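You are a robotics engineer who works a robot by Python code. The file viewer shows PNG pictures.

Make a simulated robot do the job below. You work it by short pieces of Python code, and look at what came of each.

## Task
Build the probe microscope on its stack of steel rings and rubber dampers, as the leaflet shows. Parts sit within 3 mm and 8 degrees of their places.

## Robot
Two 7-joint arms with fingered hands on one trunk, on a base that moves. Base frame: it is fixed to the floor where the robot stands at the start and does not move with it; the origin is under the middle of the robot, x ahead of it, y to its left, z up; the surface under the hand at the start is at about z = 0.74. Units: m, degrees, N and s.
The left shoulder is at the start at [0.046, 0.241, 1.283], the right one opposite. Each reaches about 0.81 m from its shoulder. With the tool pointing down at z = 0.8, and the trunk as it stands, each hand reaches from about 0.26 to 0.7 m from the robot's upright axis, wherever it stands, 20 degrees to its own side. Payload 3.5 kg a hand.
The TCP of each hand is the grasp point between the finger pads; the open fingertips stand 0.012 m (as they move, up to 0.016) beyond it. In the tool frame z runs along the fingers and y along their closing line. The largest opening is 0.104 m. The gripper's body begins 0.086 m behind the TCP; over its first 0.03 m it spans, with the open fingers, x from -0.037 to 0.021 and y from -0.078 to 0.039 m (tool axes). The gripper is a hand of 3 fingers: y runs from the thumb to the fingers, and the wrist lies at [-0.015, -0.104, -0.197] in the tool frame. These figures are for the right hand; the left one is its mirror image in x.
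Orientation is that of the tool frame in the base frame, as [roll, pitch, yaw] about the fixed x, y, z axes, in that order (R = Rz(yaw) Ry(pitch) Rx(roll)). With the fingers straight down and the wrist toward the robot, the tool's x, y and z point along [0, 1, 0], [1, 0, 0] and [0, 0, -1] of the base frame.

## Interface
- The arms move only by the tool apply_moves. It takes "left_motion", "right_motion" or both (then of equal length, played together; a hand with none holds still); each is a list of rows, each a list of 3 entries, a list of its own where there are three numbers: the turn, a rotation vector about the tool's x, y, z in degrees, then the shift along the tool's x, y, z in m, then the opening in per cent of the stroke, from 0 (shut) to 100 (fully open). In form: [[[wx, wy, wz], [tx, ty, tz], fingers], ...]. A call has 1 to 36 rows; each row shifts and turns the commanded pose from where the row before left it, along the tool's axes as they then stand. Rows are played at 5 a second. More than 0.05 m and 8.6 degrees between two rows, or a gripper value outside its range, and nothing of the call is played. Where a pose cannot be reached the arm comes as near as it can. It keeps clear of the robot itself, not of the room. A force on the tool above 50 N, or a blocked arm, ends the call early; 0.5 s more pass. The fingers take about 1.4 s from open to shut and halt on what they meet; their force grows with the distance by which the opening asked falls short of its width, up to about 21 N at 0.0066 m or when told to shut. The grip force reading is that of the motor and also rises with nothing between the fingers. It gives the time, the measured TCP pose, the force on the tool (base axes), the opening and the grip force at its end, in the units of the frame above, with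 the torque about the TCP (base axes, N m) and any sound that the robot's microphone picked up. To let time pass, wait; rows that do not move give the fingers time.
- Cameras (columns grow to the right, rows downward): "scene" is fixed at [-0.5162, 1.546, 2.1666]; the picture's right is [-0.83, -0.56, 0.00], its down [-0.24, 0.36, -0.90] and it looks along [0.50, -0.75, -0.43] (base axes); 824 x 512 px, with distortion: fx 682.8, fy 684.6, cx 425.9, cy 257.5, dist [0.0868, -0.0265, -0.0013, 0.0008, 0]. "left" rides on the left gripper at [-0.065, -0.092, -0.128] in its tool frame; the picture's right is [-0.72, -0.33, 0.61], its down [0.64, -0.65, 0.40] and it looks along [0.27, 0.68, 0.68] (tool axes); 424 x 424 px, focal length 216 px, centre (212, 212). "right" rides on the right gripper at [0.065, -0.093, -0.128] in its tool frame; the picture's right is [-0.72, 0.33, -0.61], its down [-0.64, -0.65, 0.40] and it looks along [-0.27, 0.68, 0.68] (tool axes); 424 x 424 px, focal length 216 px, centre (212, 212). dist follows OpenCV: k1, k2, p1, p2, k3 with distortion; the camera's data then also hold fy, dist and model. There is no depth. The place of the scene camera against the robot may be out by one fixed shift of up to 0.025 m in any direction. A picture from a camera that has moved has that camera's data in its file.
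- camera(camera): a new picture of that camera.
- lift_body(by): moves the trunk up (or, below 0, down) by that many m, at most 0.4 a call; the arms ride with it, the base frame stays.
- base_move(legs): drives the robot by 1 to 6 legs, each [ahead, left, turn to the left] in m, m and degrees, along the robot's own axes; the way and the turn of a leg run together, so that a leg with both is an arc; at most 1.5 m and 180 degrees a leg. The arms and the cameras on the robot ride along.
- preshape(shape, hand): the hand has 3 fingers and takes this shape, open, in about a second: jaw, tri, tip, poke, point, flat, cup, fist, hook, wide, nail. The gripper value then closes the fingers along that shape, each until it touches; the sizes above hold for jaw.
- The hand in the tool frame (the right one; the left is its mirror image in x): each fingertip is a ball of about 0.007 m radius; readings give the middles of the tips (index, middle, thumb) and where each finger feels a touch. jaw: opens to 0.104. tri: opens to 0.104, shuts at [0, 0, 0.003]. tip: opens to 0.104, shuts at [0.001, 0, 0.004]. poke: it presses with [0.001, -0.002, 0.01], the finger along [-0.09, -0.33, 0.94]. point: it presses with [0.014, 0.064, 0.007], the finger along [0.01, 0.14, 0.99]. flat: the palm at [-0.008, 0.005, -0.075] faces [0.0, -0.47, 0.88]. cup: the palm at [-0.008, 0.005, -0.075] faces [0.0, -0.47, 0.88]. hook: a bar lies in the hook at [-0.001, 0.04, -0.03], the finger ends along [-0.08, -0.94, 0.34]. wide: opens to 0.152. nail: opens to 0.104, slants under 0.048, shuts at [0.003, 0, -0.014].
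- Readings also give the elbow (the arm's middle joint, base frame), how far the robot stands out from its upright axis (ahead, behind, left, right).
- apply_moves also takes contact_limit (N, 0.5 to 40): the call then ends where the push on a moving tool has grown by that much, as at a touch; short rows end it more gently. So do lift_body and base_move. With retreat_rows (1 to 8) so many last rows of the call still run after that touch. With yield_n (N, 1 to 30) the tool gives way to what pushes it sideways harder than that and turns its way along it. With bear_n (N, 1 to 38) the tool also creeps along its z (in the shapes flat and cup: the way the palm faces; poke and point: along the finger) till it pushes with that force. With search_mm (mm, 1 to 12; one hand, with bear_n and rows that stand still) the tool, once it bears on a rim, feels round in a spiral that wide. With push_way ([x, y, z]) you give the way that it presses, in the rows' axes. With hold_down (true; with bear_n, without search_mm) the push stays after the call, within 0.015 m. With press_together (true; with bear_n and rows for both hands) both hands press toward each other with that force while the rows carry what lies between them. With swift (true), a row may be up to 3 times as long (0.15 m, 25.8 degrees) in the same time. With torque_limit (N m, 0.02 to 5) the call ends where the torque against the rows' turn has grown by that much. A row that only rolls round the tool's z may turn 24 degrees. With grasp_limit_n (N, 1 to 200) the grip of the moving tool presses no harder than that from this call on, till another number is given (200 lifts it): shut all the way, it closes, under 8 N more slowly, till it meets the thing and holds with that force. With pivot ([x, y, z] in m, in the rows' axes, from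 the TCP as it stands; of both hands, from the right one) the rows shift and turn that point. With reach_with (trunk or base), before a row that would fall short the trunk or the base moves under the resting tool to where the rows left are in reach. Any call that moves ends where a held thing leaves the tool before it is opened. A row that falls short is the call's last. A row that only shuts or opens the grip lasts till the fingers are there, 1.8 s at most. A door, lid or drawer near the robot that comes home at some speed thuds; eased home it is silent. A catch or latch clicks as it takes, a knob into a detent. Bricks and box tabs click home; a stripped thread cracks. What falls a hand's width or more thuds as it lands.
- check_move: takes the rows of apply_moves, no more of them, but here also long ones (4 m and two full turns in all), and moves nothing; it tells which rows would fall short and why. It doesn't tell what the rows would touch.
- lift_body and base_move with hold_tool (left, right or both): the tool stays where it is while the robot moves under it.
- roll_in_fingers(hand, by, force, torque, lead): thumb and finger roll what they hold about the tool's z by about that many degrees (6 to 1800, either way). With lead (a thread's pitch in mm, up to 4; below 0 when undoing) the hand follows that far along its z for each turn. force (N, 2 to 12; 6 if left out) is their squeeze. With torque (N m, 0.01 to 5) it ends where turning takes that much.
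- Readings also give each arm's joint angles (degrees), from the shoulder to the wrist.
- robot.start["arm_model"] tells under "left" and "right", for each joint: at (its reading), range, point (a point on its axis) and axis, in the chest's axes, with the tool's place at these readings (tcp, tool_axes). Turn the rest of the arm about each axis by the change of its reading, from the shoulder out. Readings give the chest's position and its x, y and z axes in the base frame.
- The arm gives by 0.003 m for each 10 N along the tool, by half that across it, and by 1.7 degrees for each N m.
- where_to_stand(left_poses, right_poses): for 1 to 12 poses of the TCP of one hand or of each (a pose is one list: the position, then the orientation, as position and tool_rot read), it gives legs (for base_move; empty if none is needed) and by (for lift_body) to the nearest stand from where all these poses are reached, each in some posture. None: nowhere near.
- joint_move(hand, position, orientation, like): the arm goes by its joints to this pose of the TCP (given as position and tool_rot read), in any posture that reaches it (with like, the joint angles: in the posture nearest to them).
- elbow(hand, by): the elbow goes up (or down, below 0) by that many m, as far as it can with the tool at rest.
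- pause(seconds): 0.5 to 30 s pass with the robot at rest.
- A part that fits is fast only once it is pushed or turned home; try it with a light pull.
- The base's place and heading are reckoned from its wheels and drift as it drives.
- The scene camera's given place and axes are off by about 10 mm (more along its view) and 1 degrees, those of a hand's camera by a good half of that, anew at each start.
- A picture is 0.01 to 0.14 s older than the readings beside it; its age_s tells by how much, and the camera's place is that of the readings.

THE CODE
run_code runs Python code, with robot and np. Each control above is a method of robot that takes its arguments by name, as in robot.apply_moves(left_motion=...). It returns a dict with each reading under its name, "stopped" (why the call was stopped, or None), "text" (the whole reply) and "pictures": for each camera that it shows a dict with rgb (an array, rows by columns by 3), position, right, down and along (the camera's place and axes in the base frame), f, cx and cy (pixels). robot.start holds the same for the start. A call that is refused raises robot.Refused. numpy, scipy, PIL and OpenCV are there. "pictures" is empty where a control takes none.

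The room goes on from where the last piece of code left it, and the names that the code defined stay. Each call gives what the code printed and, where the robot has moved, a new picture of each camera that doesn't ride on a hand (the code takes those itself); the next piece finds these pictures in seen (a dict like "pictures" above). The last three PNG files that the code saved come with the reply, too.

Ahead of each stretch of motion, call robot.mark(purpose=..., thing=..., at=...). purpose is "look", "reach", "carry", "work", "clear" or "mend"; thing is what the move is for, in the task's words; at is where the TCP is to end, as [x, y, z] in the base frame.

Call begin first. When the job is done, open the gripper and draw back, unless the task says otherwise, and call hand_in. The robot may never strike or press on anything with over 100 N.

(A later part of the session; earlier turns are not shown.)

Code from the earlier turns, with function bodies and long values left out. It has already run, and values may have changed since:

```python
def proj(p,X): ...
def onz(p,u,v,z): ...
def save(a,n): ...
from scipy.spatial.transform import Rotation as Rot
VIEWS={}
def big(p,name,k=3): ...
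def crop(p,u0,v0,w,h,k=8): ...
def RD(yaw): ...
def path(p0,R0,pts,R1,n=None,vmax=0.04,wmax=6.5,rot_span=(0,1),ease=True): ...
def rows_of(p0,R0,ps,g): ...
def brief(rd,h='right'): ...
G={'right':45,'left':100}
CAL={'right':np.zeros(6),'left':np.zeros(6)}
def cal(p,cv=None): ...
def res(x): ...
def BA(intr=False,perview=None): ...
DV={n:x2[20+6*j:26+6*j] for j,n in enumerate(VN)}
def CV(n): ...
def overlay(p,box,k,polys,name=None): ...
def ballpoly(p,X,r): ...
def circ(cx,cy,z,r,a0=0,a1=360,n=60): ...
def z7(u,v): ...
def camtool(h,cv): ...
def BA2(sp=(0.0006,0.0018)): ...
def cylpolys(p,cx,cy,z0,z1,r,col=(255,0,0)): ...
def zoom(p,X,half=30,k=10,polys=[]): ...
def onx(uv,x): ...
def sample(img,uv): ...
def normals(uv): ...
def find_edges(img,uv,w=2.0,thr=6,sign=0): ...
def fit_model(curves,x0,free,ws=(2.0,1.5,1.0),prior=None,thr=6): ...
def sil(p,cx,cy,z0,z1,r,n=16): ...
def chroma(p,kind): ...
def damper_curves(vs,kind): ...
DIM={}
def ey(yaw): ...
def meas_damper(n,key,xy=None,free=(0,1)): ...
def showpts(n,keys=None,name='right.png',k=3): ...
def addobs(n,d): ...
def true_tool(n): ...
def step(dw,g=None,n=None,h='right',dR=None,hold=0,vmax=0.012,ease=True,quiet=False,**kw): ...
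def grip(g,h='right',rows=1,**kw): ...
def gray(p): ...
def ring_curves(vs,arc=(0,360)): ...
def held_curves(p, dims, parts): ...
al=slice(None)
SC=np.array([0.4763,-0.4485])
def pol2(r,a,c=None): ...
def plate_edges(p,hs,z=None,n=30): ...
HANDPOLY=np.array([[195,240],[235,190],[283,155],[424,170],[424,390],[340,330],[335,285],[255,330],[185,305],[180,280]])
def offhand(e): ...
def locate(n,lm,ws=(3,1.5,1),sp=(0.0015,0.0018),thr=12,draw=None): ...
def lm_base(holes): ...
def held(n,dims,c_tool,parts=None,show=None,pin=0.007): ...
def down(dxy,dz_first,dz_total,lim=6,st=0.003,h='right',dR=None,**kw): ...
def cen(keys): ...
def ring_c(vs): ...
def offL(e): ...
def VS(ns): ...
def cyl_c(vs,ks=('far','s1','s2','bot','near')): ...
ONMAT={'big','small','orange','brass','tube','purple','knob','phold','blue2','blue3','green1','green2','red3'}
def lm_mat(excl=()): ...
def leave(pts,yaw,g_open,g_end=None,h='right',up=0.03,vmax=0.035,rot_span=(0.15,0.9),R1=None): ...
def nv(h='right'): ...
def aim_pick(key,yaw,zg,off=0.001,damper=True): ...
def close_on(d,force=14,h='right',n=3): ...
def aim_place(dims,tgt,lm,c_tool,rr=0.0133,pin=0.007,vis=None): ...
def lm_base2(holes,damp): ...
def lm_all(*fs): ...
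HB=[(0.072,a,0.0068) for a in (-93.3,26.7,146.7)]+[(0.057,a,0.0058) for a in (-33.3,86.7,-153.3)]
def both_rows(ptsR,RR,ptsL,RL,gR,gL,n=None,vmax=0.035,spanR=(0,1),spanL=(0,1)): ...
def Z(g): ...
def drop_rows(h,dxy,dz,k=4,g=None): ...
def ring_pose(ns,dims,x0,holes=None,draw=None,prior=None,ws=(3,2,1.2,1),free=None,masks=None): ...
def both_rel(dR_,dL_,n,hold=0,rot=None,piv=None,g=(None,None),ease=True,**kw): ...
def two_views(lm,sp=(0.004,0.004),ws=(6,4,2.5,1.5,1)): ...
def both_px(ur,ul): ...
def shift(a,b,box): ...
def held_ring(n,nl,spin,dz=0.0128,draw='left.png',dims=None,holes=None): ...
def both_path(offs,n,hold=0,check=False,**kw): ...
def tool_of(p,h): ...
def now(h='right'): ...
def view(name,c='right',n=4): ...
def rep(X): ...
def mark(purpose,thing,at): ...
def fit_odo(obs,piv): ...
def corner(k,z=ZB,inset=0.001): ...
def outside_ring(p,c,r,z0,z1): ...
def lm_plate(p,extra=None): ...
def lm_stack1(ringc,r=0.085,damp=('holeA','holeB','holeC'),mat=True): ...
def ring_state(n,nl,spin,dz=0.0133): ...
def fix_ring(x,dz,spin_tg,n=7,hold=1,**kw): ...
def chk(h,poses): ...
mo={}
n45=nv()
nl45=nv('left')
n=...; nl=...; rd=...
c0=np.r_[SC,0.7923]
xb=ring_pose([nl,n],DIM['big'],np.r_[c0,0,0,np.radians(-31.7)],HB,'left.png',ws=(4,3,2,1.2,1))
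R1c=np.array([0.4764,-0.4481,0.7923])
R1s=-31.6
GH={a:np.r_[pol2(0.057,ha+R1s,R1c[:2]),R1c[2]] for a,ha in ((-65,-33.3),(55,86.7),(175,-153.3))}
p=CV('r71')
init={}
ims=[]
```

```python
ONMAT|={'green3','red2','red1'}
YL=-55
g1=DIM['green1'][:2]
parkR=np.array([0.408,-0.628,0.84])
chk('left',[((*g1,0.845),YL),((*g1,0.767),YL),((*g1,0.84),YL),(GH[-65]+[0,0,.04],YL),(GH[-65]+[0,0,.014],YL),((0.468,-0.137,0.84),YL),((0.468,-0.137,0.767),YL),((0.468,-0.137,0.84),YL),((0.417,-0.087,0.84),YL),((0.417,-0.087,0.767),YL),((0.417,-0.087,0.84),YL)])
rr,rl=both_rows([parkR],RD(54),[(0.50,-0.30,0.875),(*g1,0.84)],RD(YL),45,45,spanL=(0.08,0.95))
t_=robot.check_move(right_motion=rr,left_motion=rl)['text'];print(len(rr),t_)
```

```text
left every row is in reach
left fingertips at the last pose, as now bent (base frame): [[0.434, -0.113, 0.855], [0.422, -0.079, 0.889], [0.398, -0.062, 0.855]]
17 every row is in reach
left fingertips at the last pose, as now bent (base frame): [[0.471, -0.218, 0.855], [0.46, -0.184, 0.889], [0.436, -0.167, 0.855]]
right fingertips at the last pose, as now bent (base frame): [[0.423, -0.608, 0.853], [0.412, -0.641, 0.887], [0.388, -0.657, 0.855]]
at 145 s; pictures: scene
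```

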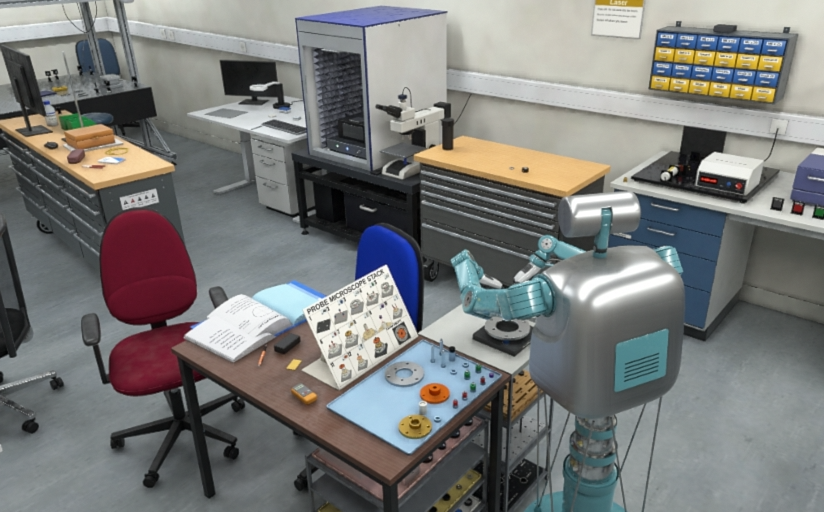

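```python
mark('reach','green damper',np.r_[g1,0.7665])
rd=robot.apply_moves(right_motion=rr,left_motion=rl);brief(rd);brief(rd,'left')
rd=robot.preshape(shape='tri',hand='left');brief(rd,'left');G['left']=100
n=nv();nl=nv('left');print(n,nl)
locate(nl,lm_all(lm_mat(),lambda p:lm_plate(p,outside_ring(p,R1c,0.085,0.78,0.795))[0]),ws=(5,3,2,1.2,1),sp=(0.003,0.004),draw='left.png')
locate(n,lm_stack1(R1c,damp=()),ws=(5,3,2,1.2,1),sp=(0.003,0.004),draw='right.png')
for k in (n,nl):
    t,R=true_tool(k);print(k,np.round(t,4),np.round(Rot.from_matrix(R).as_euler('xyz',degrees=True),2),np.round(now(VIEWS[k]['cam'])[0],4))
```

```text
{'stopped': None, 'time_s': 149.6, 'position': [0.4064, -0.6319, 0.8401], 'tool_rot': [-179.6, 0.1, 144.0], 'force': [0.1, 0.1, 1.4], 'moment': [0.01, -0.01, -0.03], 'opening': 0.0466, 'finger_force': 0.1, 'shape': 'nail', 'fingertips': [[0.0012, 0.0304, -0.014], [-0.0094, -0.0046, -0.0472], [0.001, -0.0314, -0.0146]], 'joint angles': [66.3, 17.3, -40.8, 30.1, 80.2, -78.8, -88.0], 'elbow': [0.1239, -0.5804, 1.096]}
  >> ["left joints allow a turn about the tool's z of: [220.0, -60.0]", "right joints allow a turn about the tool's z of: [180.0, 0.0]"]
{'stopped': None, 'time_s': 149.6, 'position': [0.4558, -0.1926, 0.8407], 'tool_rot': [179.9, -0.2, 34.4], 'force': [-0.3, -0.2, -0.6], 'moment': [-0.02, -0.02, 0.0], 'opening': 0.0475, 'finger_force': 0.1, 'shape': 'nail', 'fingertips': [[-0.0008, 0.031, -0.0139], [0.009, -0.0033, -0.0475], [-0.0007, -0.0316, -0.0144]], 'joint angles': [5.0, 25.4, -15.2, 125.1, 23.7, -77.1, 3.9], 'elbow': [0.2642, 0.1266, 0.9484]}
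  >> ["left joints allow a turn about the tool's z of: [220.0, -60.0]", "right joints allow a turn about the tool's z of: [180.0, 0.0]"]
{'stopped': None, 'time_s': 150.5, 'position': [0.4558, -0.1927, 0.8408], 'tool_rot': [179.8, -0.2, 34.4], 'force': [-0.5, 0.4, 0.0], 'moment': [0.0, -0.02, 0.0], 'opening': 0.097, 'finger_force': 0.0, 'shape': 'tri', 'fingertips': [[-0.008, 0.0576, 0.0021], [0.0096, 0.0524, 0.0053], [-0.0004, -0.0591, 0.002]], 'joint angles': [5.0, 25.3, -15.2, 125.1, 23.7, -77.1, 3.9], 'elbow': [0.2642, 0.1266, 0.9484]}
r73 l74
locate l74 n 339 med 0.23 [ 3.43  0.94 -1.69] [ 0.2  -0.47  0.26] sd [0.16 0.24 0.26]
locate r73 n 436 med 0.19 [-2.08 -2.2  -1.17] [-0.02  0.12  0.21] sd [0.28 0.23 0.54]
r73 [ 0.408  -0.6327  0.8405] [-179.55   -0.18  143.98] [ 0.4077 -0.6295  0.8394]
l74 [ 0.4587 -0.1904  0.8418] [179.98   0.4   34.48] [ 0.4567 -0.1909  0.841 ]
at 151 s; pictures: scene, left.png, right.png
```

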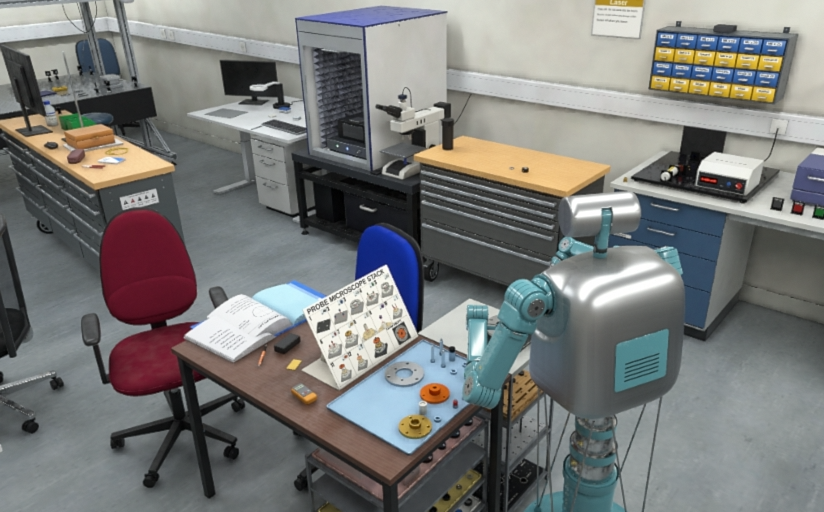

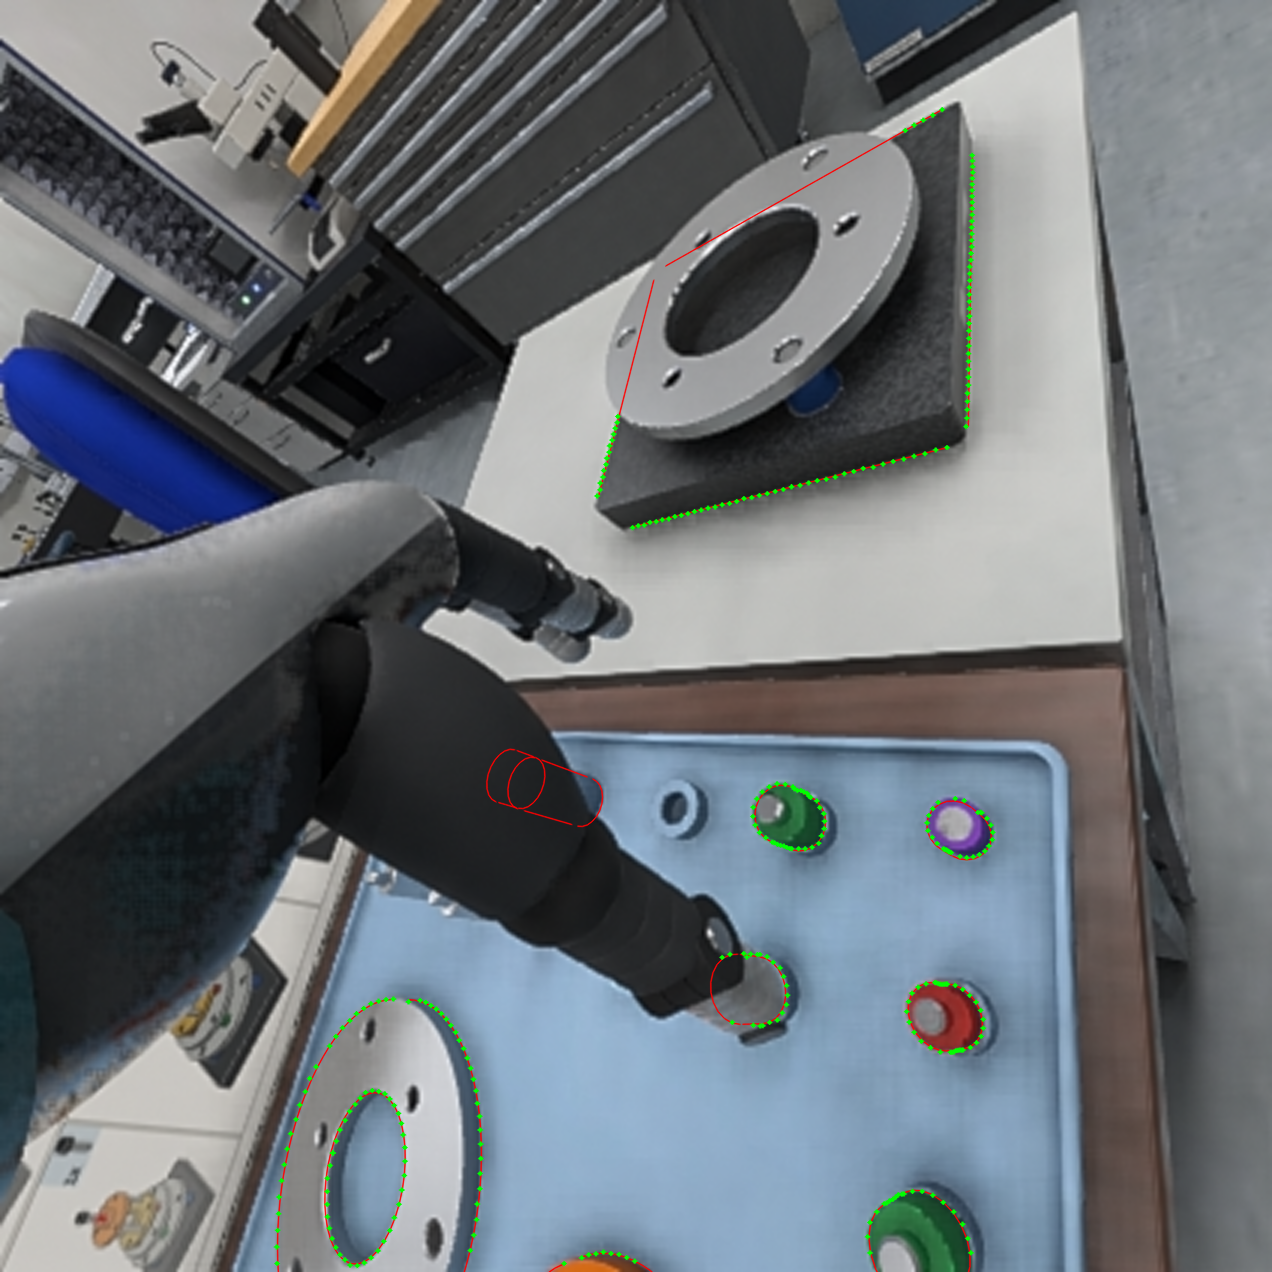

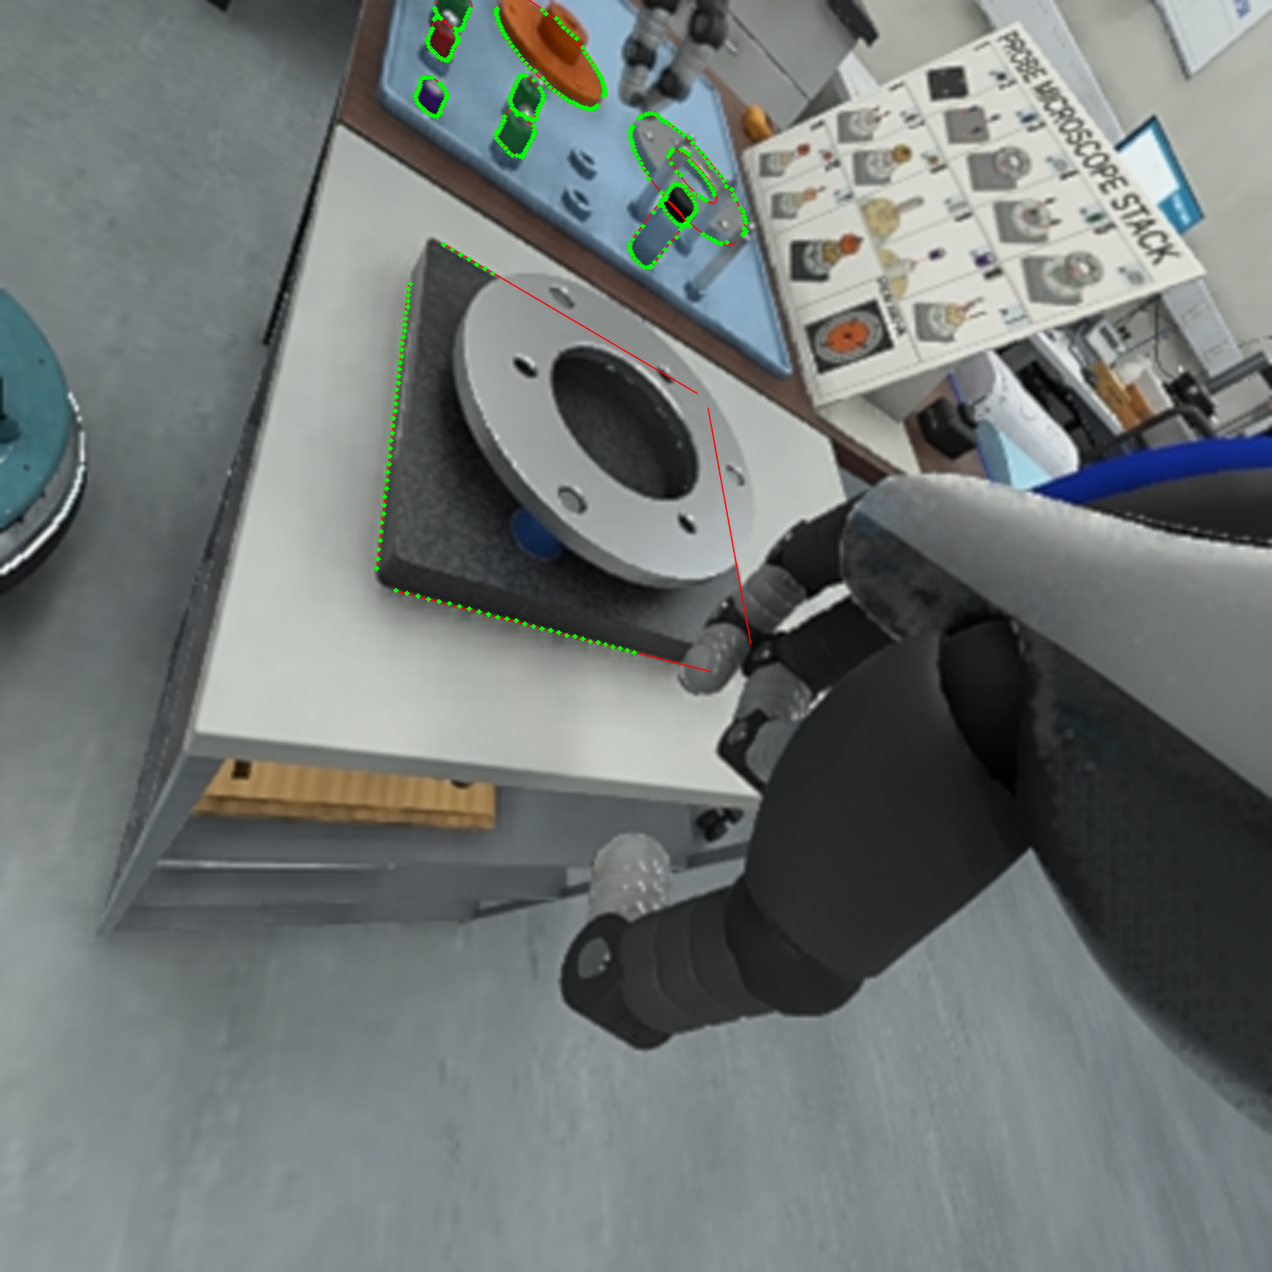

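```python
def tipview(nm,tips,box,k=8,cv=None):
    v=VIEWS[nm];h=v['cam'];t,R=tool_of(v,h);p=cal(v,CAL[h] if cv is None else cv);pol=[]
    for q in tips:
        X=t+R@np.array(q);d=X-p['position'];d/=np.linalg.norm(d);a=np.cross(d,[0,0,1]);a/=np.linalg.norm(a);b=np.cross(d,a)
        th=np.linspace(0,2*np.pi,40)[:,None];pol.append((proj(p,X+0.007*(a*np.cos(th)+b*np.sin(th))),(255,255,0)));pol.append((proj(p,X),(255,0,0)))
    return overlay(p,box,k,pol)
a=tipview('r71',[[0.0012,0.0304,-0.014],[0.001,-0.0314,-0.0146]],(174,190,90,130),7)
b=tipview('l72',[[-0.0008,0.031,-0.0139],[-0.0007,-0.0316,-0.0144]],(424-174-90,190,90,130),7)[:,::-1]
save(np.hstack([a,b]),'left.png')
save(tipview('l74',[[-0.008,0.0576,0.0021],[0.0096,0.0524,0.0053],[-0.0004,-0.0591,0.002]],(150,180,140,180),6),'right.png')
```

```text
at 151 s; pictures: left.png, right.png
```

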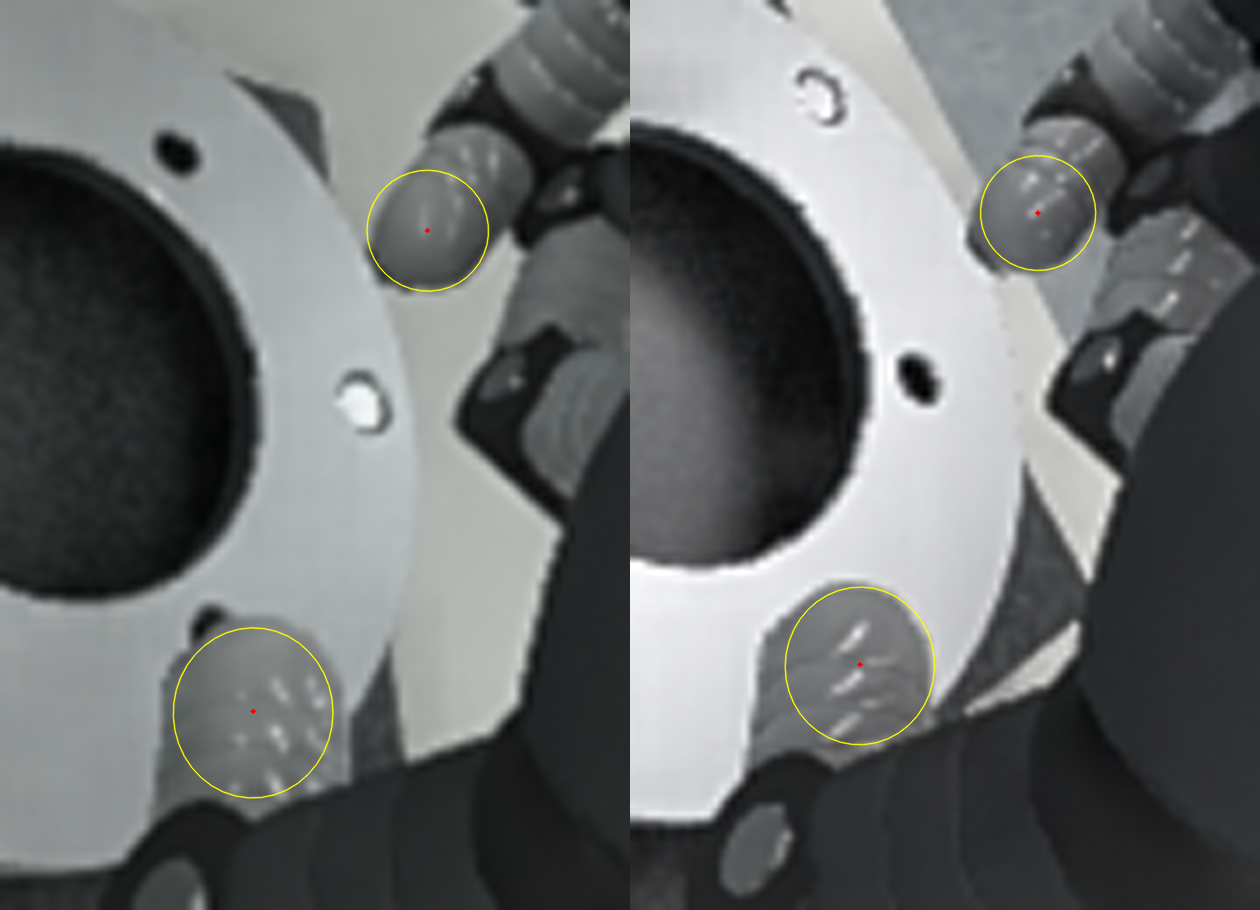

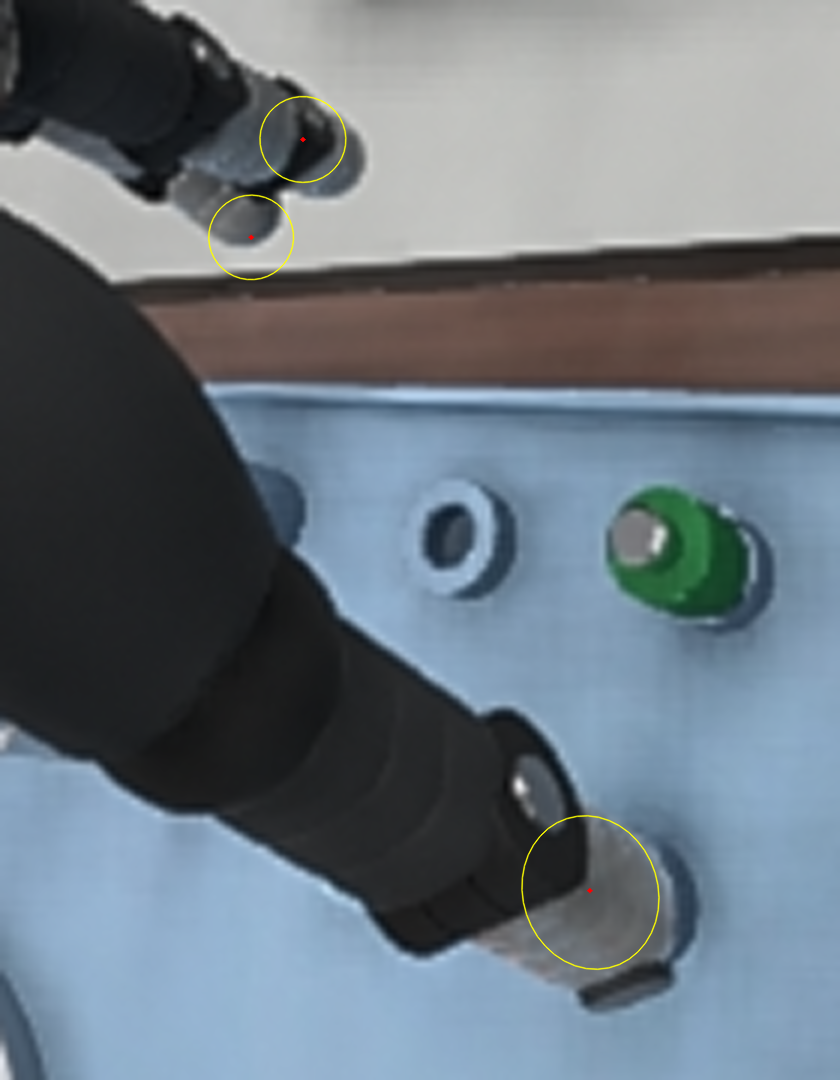

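```python
def lm_ring(c,spin,dims,holes,skip=(),extra=None):
    def lm(p):
        bm=offhand if p['cam']=='right' else offL
        mf=bm if extra is None else (lambda e:bm(e)&extra(p)(e))
        th=dims[3]-dims[2];S_=sil(p,c[0],c[1],c[2]-th,c[2],dims[4],50)
        out=[(S_[k],mf) for k in ('far','bot')]
        if dims[5]>0.001: out.append((circ(*c,dims[5],n=60),mf))
        for i,(hr,ha,r_) in enumerate(holes):
            if i not in skip: out.append((circ(*pol2(hr,ha+spin,c[:2]),c[2],r_,n=16),mf))
        return out
    return lm
lmP=lambda p: lm_plate(p,outside_ring(p,R1c,0.085,0.78,0.795))[0]
def aimL(key,yaw,zg,off=0.001,damper=True,h='left'):
    n=nv(h);locate(n,lm_all(lm_mat(),lmP),ws=(4,2.5,1.5,1),sp=(0.003,0.004))
    p=CV(n)
    if damper: x,st_,E=fit_model(damper_curves([p],None),DIM[key],[0,1],ws=(2.5,1.5,1.0))
    else: x,st_,E=fit_model(cyl_c([(p,None)]),DIM[key],[0,1],ws=(2.5,1.5,1.0))
    t,R=true_tool(n); tg=np.r_[x[:2],zg]-off*ey(yaw)
    print(n,key,np.round(x[:2],4),st_,'shift from map',np.round((x[:2]-DIM[key][:2])*1000,1),'to go mm',np.round((tg-t)*1000,1),'rot',np.round(Rot.from_matrix(R@RD(yaw).T).as_rotvec(degrees=True),2))
    im=zoom(p,np.r_[x[:2],x[3]],60,6,cylpolys(p,*x[:5],(255,255,0)))
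    return tg-t,im
t,R=true_tool('l74');d=np.r_[g1,0.79]-0.001*ey(YL)-t;print(d)
step([d],g=36,h='left',n=5,hold=1,dR=Rot.from_matrix(RD(YL)@R.T).as_rotvec(degrees=True))
d,im=aimL('green1',YL,0.767);save(im,'left.png')
```

```text
[-0.00425031 -0.00037204 -0.05183851]
{'stopped': None, 'time_s': 152.7, 'position': [0.4494, -0.1923, 0.7886], 'tool_rot': [180.0, -0.6, 35.0], 'force': [0.2, -0.3, -0.6], 'moment': [-0.01, 0.04, 0.01], 'opening': 0.0364, 'finger_force': 0.1, 'shape': 'tri', 'fingertips': [[-0.0089, 0.0255, 0.0037], [0.0098, 0.0243, 0.0034], [0.0004, -0.0244, 0.003]], 'joint angles': [1.0, 23.9, -17.3, 118.3, 19.5, -67.2, 2.3], 'elbow': [0.2412, 0.129, 0.9402]}
  >> ["left joints allow a turn about the tool's z of: [210.0, -40.0]"]
  at [ 0.45   -0.1921  0.7897] err mm [-2.4 -0.8  0.5] rot err [ 0.1 -0.1  0. ]
locate l75 n 295 med 0.23 [ 4.48  0.23 -0.35] [ 0.11 -0.46  0.35] sd [0.12 0.15 0.22]
l75 green1 [ 0.4556 -0.1921] (77, 0.25) shift from map [ 0.6 -0.5] to go mm [  2.5  -0.6 -22.4] rot [ 0.03 -0.16 -0.09]
at 153 s; pictures: scene, left.png
```

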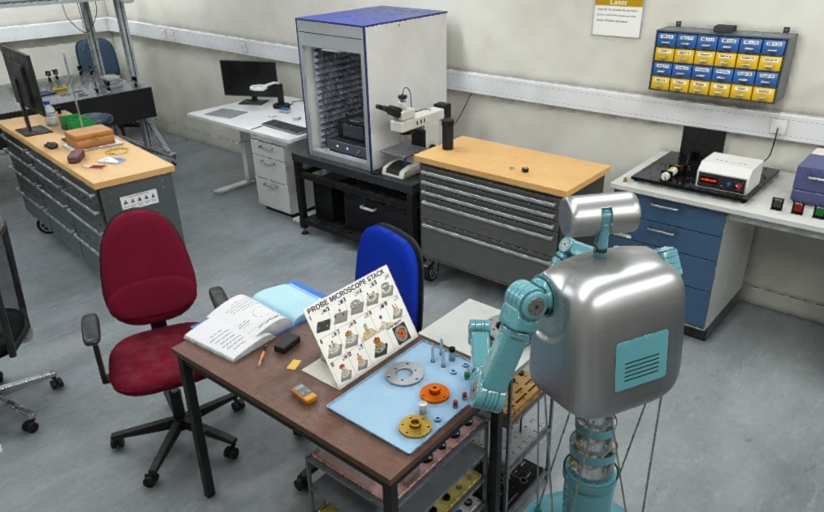

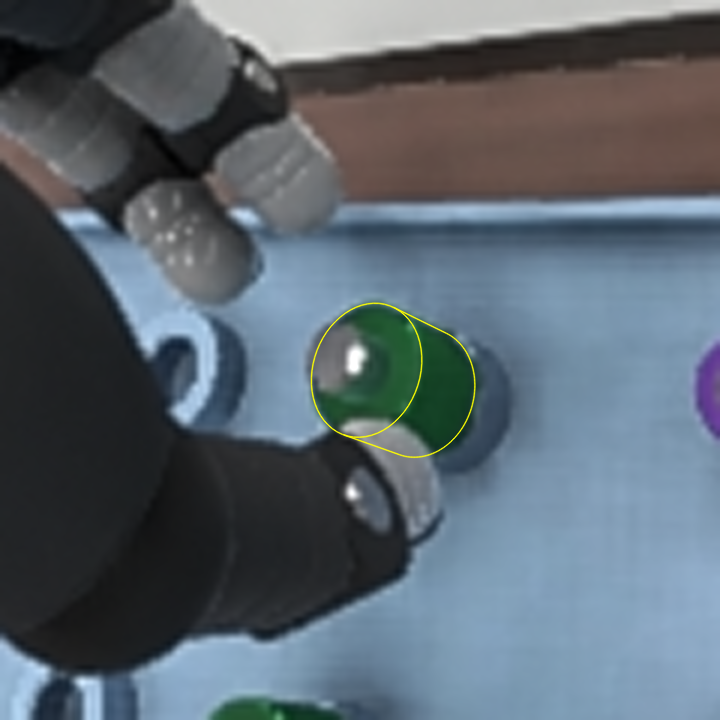

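```python
d0=d-0.0003*ey(YL)
rd=close_on(d0,14,h='left')
nl=nv('left');ONMAT.discard('green1');locate(nl,lm_all(lm_mat(),lmP),ws=(3,2,1.2,1),sp=(0.003,0.004))
t,R=true_tool(nl);print(t,'damper bottom in tool',R.T@(np.r_[DIM['green1'][:3]]-t))
p=CV(nl);save(zoom(p,np.r_[g1,0.765],40,10,cylpolys(p,*DIM['green1'][:5],(255,255,0))),'left.png')
```

```text
{'stopped': None, 'time_s': 155.3, 'position': [0.4513, -0.1933, 0.7664], 'tool_rot': [180.0, -0.6, 35.0], 'force': [0.4, -0.8, 0.0], 'mean force': [0.23, -0.42, 0.23], 'moment': [0.01, 0.01, -0.02], 'opening': 0.0146, 'finger_force': 13.9, 'shape': 'tri', 'fingertips': [[-0.009, 0.0114, 0.004], [0.009, 0.0111, 0.0028], [0.0001, -0.0153, 0.0022]], 'touch': [[-0.0074, 0.008, 0.0048], [0.0064, 0.0079, 0.0033], [-0.0013, -0.0087, 0.0021]], 'joint angles': [0.6, 23.4, -18.0, 114.0, 19.1, -62.7, 1.1], 'elbow': [0.2373, 0.1268, 0.9432]}
  >> ["left joints allow a turn about the tool's z of: [210.0, -40.0]"]
  moved mm [  1.9  -0.9 -23.8]
locate l76 n 230 med 0.22 [ 4.39 -0.4  -0.65] [-0.04 -0.28  0.32] sd [0.12 0.11 0.22]
[ 0.4544943  -0.19116147  0.76634855] damper bottom in tool [8.42113630e-05 6.22498123e-04 1.27460150e-02]
at 155 s; pictures: scene, left.png
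```

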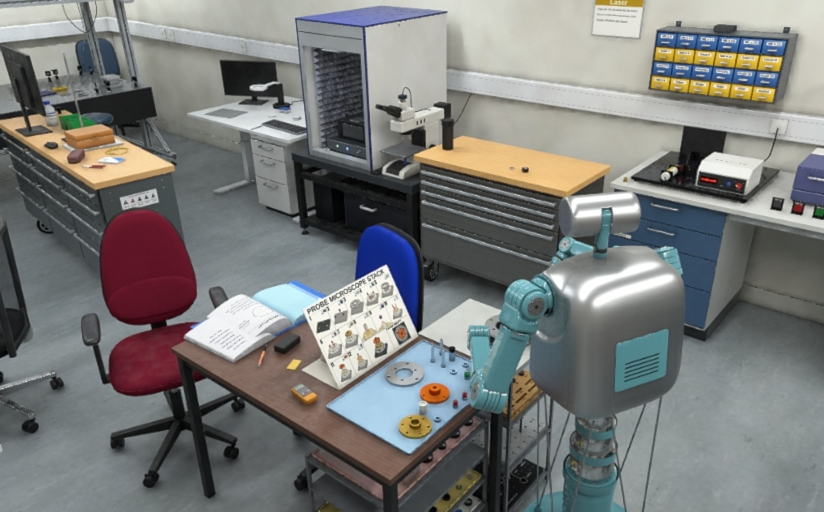

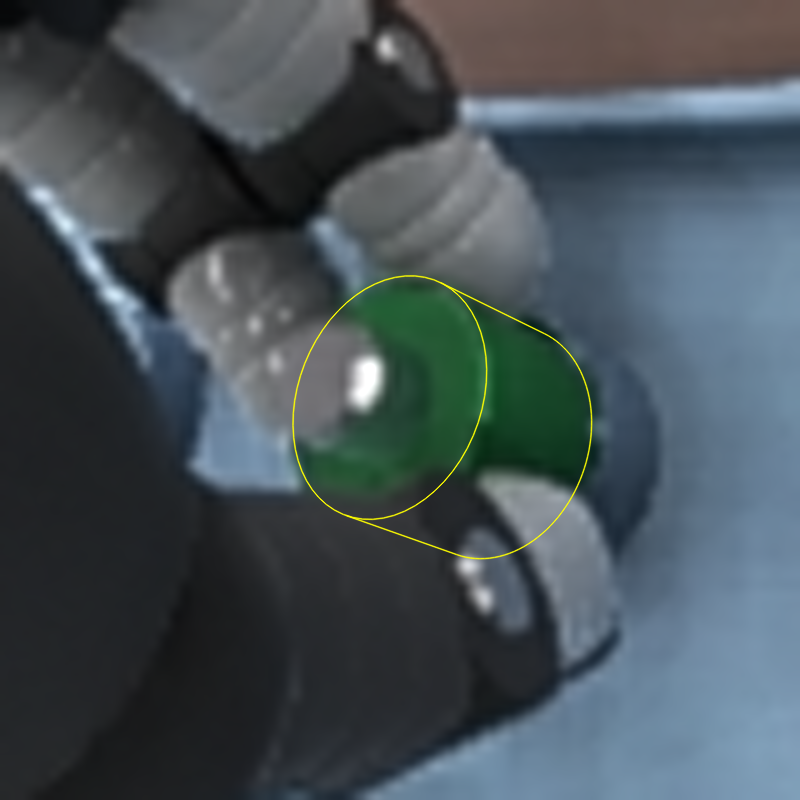

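```python
VISL=[('far',slice(0,5)),('s1',al),('bot',slice(7,16)),('near',slice(7,16)),('pin',al),('far',slice(10,13))]
def held2(nl,n,dims,c_tool,pin=0.007,rpin=None,useR=True):
    pl,pr=CV(nl),CV(n);t,R=true_tool(nl);z0,z1,r,z2,rp=dims[2:7];rpin=rpin or rp
    cl=held_curves(pl,dims,VISL)
    def cu(x):
        out=cl(x)
        if useR:
            Rr=Rot.from_rotvec([x[3],x[4],0]).as_matrix();c=x[:3];q={'position':Rr.T@(pr['position']-c)}
            S_=sil(q,0,0,0,z1-z0,r);S2=sil(q,0,0,-pin,0,rpin)
            out+=[(pr,pr['rgb'],X@Rr.T+c,0,None) for X in (S_['bot'][3:13],S_['near'][4:12],S2['bot'],S2['s1'][:3],S2['s2'][-3:])]
        return out
    x,st_,E=fit_model(cu,np.r_[t+R@np.array(c_tool),0,0],range(5),ws=(2.5,1.5,1),prior=np.array([.001,.001,.001,.05,.05]))
    tip=x[:3]+Rot.from_rotvec([x[3],x[4],0]).apply([0,0,-pin])
    print('held bottom',np.round(x[:3],4),st_,'in tool',np.round(R.T@(x[:3]-t),4),'tilt',np.round(np.degrees(x[3:]),1),'tip',np.round(tip,4))
    pols={'l':[],'r':[]}
    for c_,(e,nr,ok) in zip(cu(x),E):
        k=c_[0]['cam'][0];pols[k].append((proj(c_[0],c_[2]),(255,255,0)));pols[k]+=[(q,(0,255,0)) for q in e[ok]]
    return x,tip,pols
def not_near(X,rad):
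    def ex(p):
        uv=proj(p,X);rr=rad*216/((X-p['position'])@p['along'])
        return lambda e: np.linalg.norm(e-uv,axis=1)>rr
    return ex
def placeL(dims,tgt,lmf,c_tool,rr,pin=0.007):
    n=nv();nl=nv('left');t0=now('left')[0]
    for k in (nl,n): locate(k,lmf(not_near(t0+[0,0,0.004],0.019)),ws=(4,2.5,1.5,1),sp=(0.003,0.004))
    x1,tip1,_=held2(nl,n,dims,c_tool,pin,useR=False)
    x,tip,pols=held2(nl,n,dims,c_tool,pin)
    d=tgt-tip;print(nl,n,'tip to go mm',np.round(d*1000,1),'(left only',np.round((tgt-tip1)*1000,1),') bottom to go',np.round((tgt-x[:3])*1000,1))
    pl,pr=CV(nl),CV(n)
    save(np.hstack([zoom(pl,x[:3],40,10,pols['l']+[(proj(pl,circ(*tgt,rr)),(255,0,0))]),zoom(pr,x[:3],25,16,pols['r']+[(proj(pr,circ(*tgt,rr)),(255,0,0))])]),'left.png')
    return d,x
lmR1=lambda ex: lm_all(lm_ring(R1c,R1s,DIM['big'],HB,extra=ex),lmP)
def carryL(tgt,c_tool,yaw,zc,via=(),hover=0.013,up=0.016,off=np.zeros(3),vmax=0.04):
    p0,R0=now('left');R1=RD(yaw);end=tgt+[0,0,hover]-R1@np.array(c_tool)+off
    u=np.r_[(end-p0)[:2],0];u/=np.linalg.norm(u)
    first=[(p0+[0,0,0.004],R0),(p0+[0,0,0.011],R0),(p0+[0,0,0.022],R0)]
    pts=[np.r_[(p0+u*0.015)[:2],p0[2]+0.022+0.55*(zc-p0[2]-0.022)],np.r_[(p0+u*0.06)[:2],zc]]+list(via)+[np.r_[(end-u*0.04)[:2],zc],end]
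    ps=first+path(first[-1][0],R0,pts,R1,vmax=vmax,rot_span=(0.1,0.9))+[(end,R1)]
    rd=robot.apply_moves(left_motion=rows_of(p0,R0,ps,G['left']));brief(rd,'left');print('  err mm',np.round((now('left')[0]-end)*1000,1));return rd
cT=[0,0.0008,0.013]
mark('carry','green damper',GH[-65]+[0,0,0.013])
rd=carryL(GH[-65],cT,YL,0.838,off=np.array([-0.002,-0.001,0]))
d,x=placeL(DIM['green1'],GH[-65],lmR1,cT,0.0058)
```

```text
{'stopped': None, 'time_s': 158.9, 'position': [0.4969, -0.5016, 0.8173], 'tool_rot': [-179.9, -0.1, 35.0], 'force': [0.2, 0.1, 0.1], 'moment': [-0.01, -0.01, -0.03], 'opening': 0.0131, 'finger_force': 14.0, 'shape': 'tri', 'fingertips': [[-0.009, 0.0114, 0.004], [0.009, 0.0111, 0.0028], [0.0001, -0.0153, 0.0022]], 'touch': [[-0.0073, 0.0081, 0.0042], [0.007, 0.0074, 0.0037], [-0.0001, -0.0099, 0.0021]], 'joint angles': [56.7, -7.7, -53.0, 47.3, 20.6, -53.1, 23.0], 'elbow': [0.3533, -0.1472, 1.0509]}
  >> ["left joints allow a turn about the tool's z of: [30.0, -40.0]"]
  err mm [ 1.7  0.7 -0.3]
locate l78 n 177 med 0.23 [-0.56  1.6   1.81] [ 0.    0.14 -0.05] sd [0.24 0.38 0.22]
locate r77 n 274 med 0.24 [-3.43 -1.75 -0.81] [-0.    0.29  0.01] sd [0.59 0.27 0.57]
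held bottom [ 0.5002 -0.5     0.8047] (50, 0.24) in tool [ 0.     -0.0008  0.0117] tilt [4.7 2. ] tip [ 0.4999 -0.4994  0.7977]
held bottom [ 0.5005 -0.5004  0.8048] (88, 0.24) in tool [ 0.0001 -0.0003  0.0116] tilt [2.6 0.1] tip [ 0.5005 -0.5     0.7978]
l78 r77 tip to go mm [ 0.1  0.3 -5.5] (left only [ 0.6 -0.3 -5.4] ) bottom to go [  0.1   0.6 -12.5]
at 159 s; pictures: scene, left.png
```

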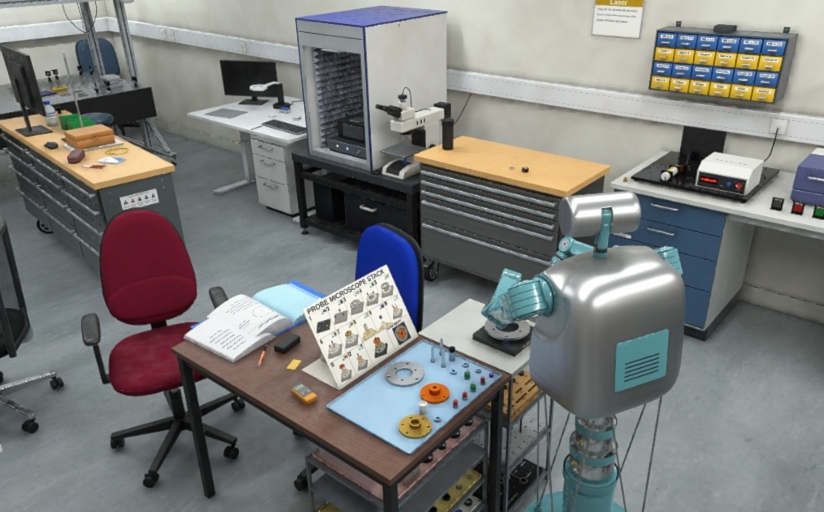

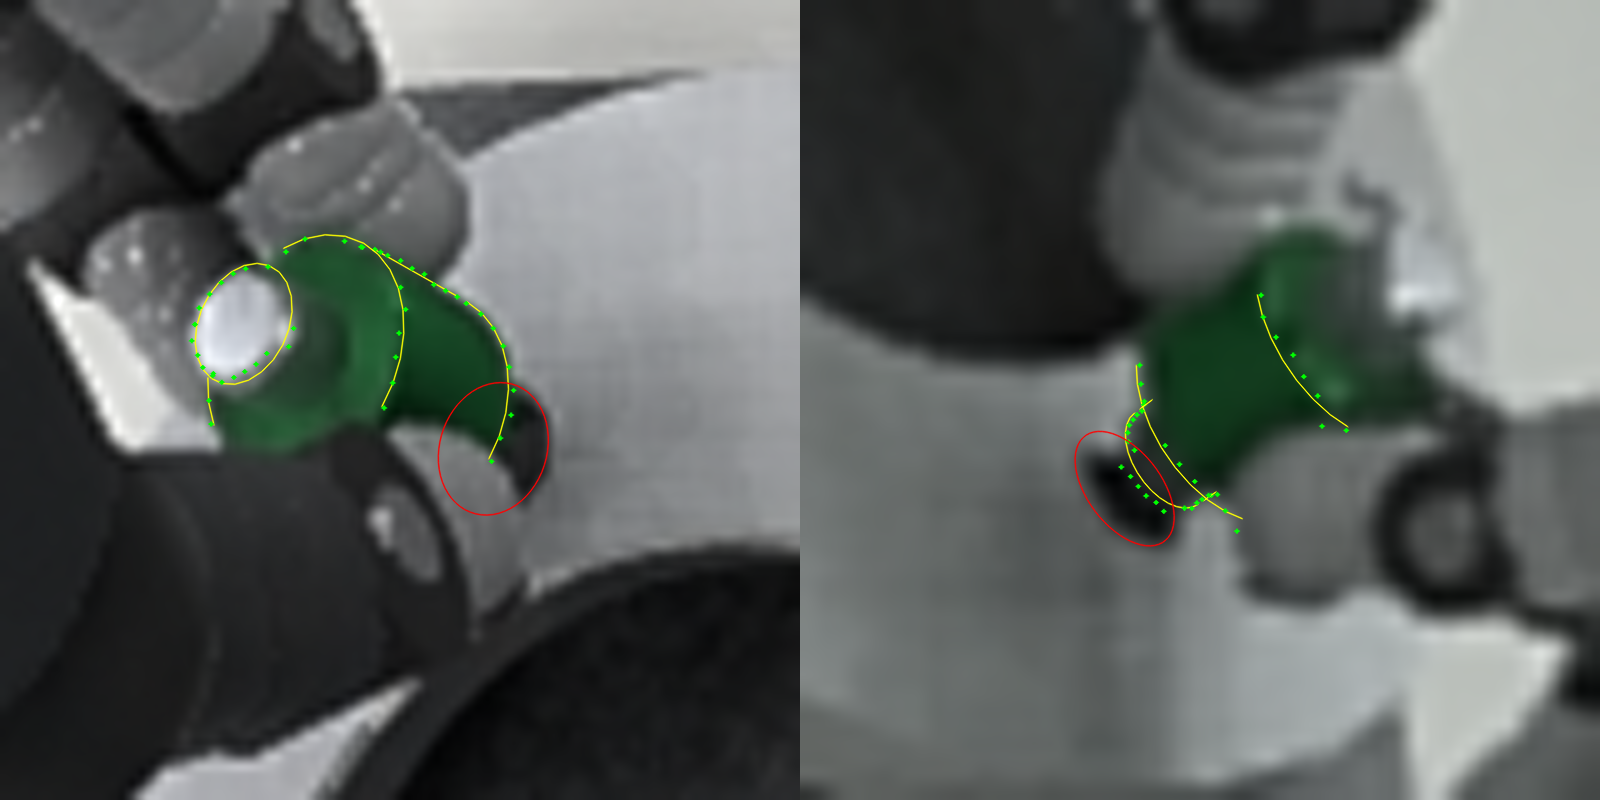

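```python
rd=down([0.0003,0.0],0.003,0.0155,lim=5,h='left')
d,x=placeL(DIM['green1'],GH[-65],lmR1,[0,0,0.012],0.0058)
```

```text
{'stopped': None, 'time_s': 160.7, 'position': [0.4998, -0.4991, 0.8045], 'tool_rot': [179.9, -0.1, 35.1], 'force': [-0.6, 0.5, 3.6], 'moment': [-0.01, 0.02, -0.01], 'opening': 0.0139, 'finger_force': 14.1, 'shape': 'tri', 'fingertips': [[-0.0091, 0.0116, 0.0039], [0.0093, 0.0107, 0.0038], [0.0001, -0.0153, 0.0022]], 'touch': [[-0.0061, 0.0087, 0.0067], [0.006, 0.0066, 0.0031], [0.0003, -0.0103, 0.0023]], 'joint angles': [61.4, -5.8, -67.0, 44.0, 30.1, -47.6, 29.7], 'elbow': [0.3701, -0.1478, 1.065]}
  >> ["left joints allow a turn about the tool's z of: [20.0, -40.0]"]
  moved mm [  0.8  -1.4 -13.4] at [ 0.5007 -0.5008  0.8046]
locate l80 n 168 med 0.2 [ 0.24 -0.36  1.18] [-0.29  0.27 -0.19] sd [0.24 0.37 0.22]
locate r79 n 273 med 0.25 [-3.25 -1.52 -1.62] [ 0.1   0.15 -0.02] sd [0.59 0.24 0.58]
held bottom [ 0.5006 -0.499   0.7935] (53, 0.19) in tool [-0.0002 -0.0017  0.0107] tilt [3.8 1.4] tip [ 0.5004 -0.4985  0.7865]
held bottom [ 0.5    -0.4988  0.7945] (78, 0.3) in tool [-0.0006 -0.0022  0.0097] tilt [2.7 0.2] tip [ 0.4999 -0.4985  0.7875]
l80 r79 tip to go mm [ 0.7 -1.3  4.8] (left only [ 0.1 -1.2  5.8] ) bottom to go [ 0.6 -0.9 -2.2]
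at 161 s; pictures: scene, left.png
```

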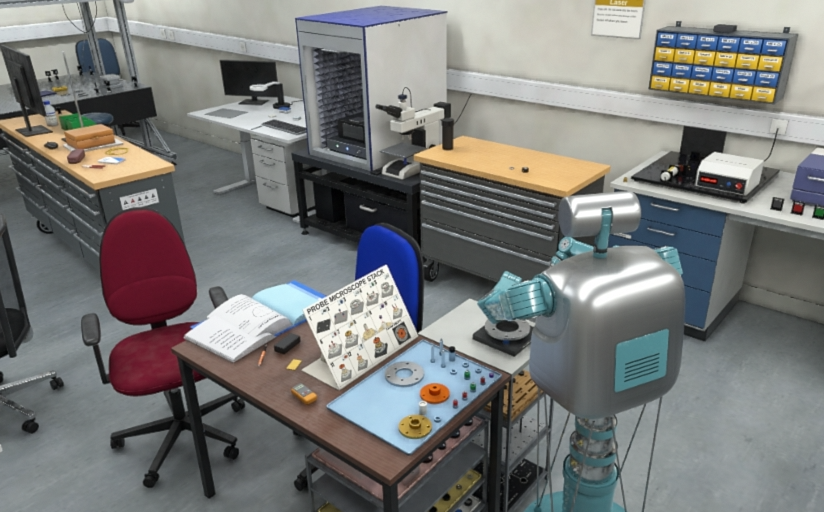

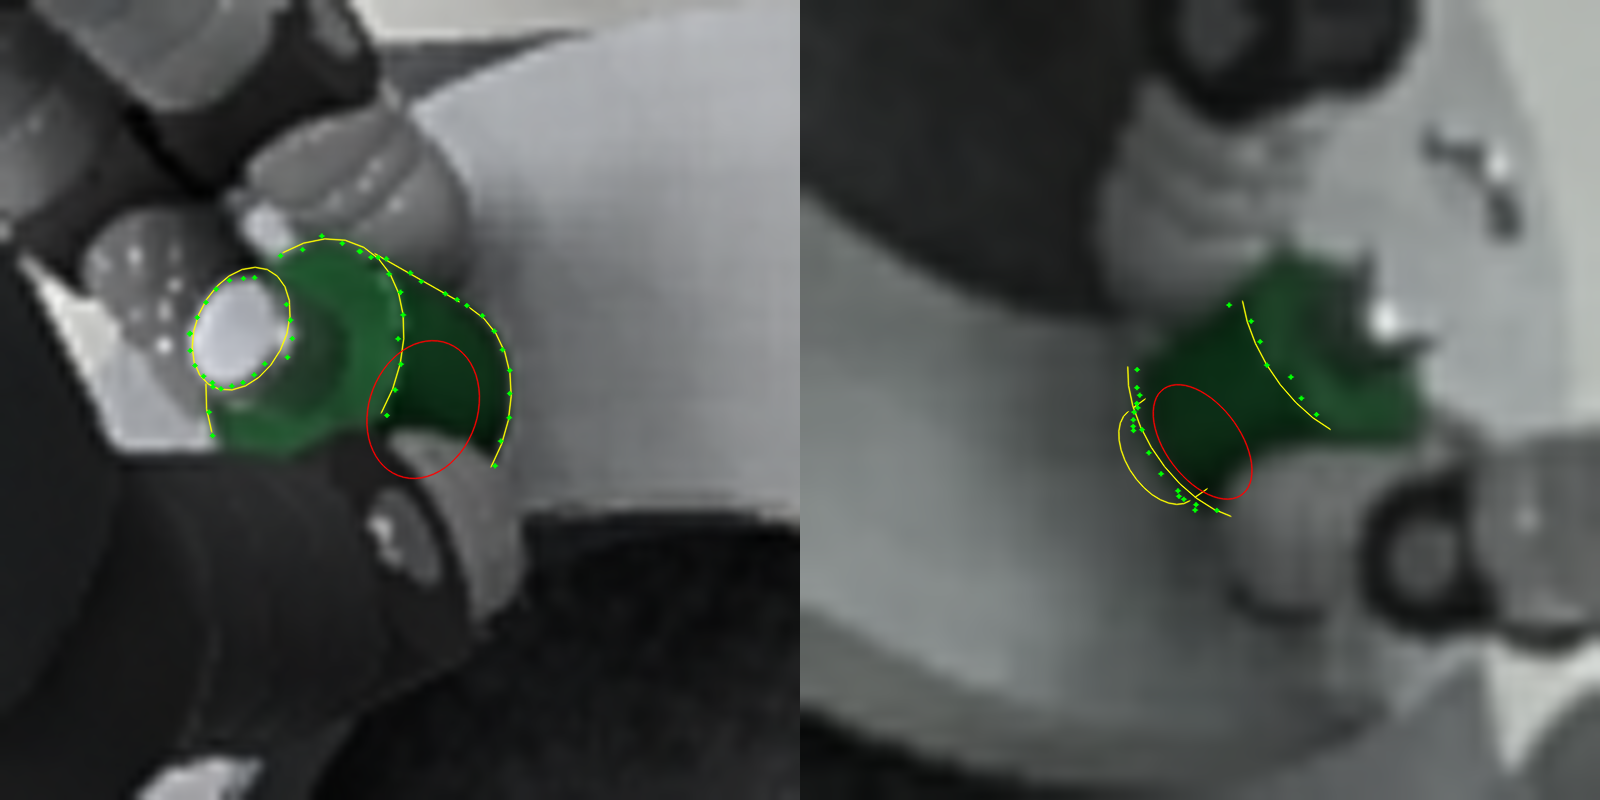

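```python
def backL(key,yaw,zh=0.79,zc=0.842,g_open=36,g_end=36,off=np.array([-0.002,-0.0005,0]),thing='green damper',last='green damper',up=0.026,via=()):
    p0,R0=now('left');end=np.r_[DIM[key][:2],zh]-0.0013*ey(yaw)+off
    u=np.r_[(end-p0)[:2],0];u/=np.linalg.norm(u)
    mark('clear',last,p0+[0,0,up])
    rd=robot.apply_moves(left_motion=[Z(g_open)]);G['left']=g_open
    mark('reach',thing,np.r_[DIM[key][:2],zh-0.023])
    R1=RD(yaw);first=[(p0+[0,0,0.005],R0),(p0+[0,0,0.015],R0),(p0+[0,0,up+0.002],R0)]
    pts=[np.r_[(p0+u*0.04)[:2],max(zc,p0[2]+up+0.008)]]+list(via)+[np.r_[(end-u*0.075)[:2],zc-0.004],np.r_[(end-u*0.018)[:2],zh+0.022],end]
    ps=first+path(first[-1][0],R0,pts,R1,vmax=0.04,rot_span=(0.1,0.85))+[(end,R1)]
    gs=[g_open if i<4 else g_end for i in range(len(ps))]
    rd=robot.apply_moves(left_motion=rows_of(p0,R0,ps,gs));G['left']=g_end;brief(rd,'left');print('  err mm',np.round((now('left')[0]-end)*1000,1));return rd
def check_placed(key,tgt,lmf,name='right.png'):
    n=nv();locate(n,lmf,ws=(4,2.5,1.5,1),sp=(0.003,0.004));p=CV(n)
    d=DIM[key].copy();dz=tgt[2]-d[2];d[:2]=tgt[:2];d[[2,3,5]]+=dz
    x,st_,E=fit_model(damper_curves([p],None),d,[0,1],ws=(2.5,1.5,1.0))
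    print(n,'placed',key,'off mm',np.round((x[:2]-tgt[:2])*1000,1),st_)
    return zoom(p,tgt+[0,0,0.007],30,12,cylpolys(p,*d[:5],(255,255,0)))
rd=backL('green2',YL)
d,im=aimL('green2',YL,0.7678,off=0.0013)
im2=check_placed('green1',GH[-65],lmR1(not_near(GH[-65]+[0,0,.01],0.018)))
save(np.hstack([im,im2]),'left.png')
```

```text
{'stopped': None, 'time_s': 166.2, 'position': [0.4643, -0.1344, 0.79], 'tool_rot': [-179.7, -0.1, 34.6], 'force': [-0.4, 0.1, 0.8], 'moment': [0.01, -0.01, 0.0], 'opening': 0.0381, 'finger_force': 0.0, 'shape': 'tri', 'fingertips': [[-0.0073, 0.0266, 0.0038], [0.0088, 0.0263, 0.0042], [-0.0004, -0.0257, 0.0033]], 'joint angles': [35.8, 65.4, -71.2, 119.5, 21.0, -42.0, 49.3], 'elbow': [0.3877, 0.2168, 1.098]}
  >> ["left joints allow a turn about the tool's z of: [20.0, -90.0]"]
  err mm [0.6 3.  0.4]
locate l81 n 354 med 0.21 [ 3.46 -0.24  1.29] [-0.02 -0.35  0.34] sd [0.09 0.11 0.16]
l81 green2 [ 0.4688 -0.1366] (83, 0.19) shift from map [0.5 0. ] to go mm [  0.1  -3.5 -20.9] rot [ 0.06  0.44 -0.54]
locate r82 n 295 med 0.27 [-3.13 -1.57 -1.09] [ 0.03  0.22 -0.  ] sd [0.57 0.25 0.54]
r82 placed green1 off mm [2.4 1.6] (81, 0.16)
at 166 s; pictures: scene, left.png
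```

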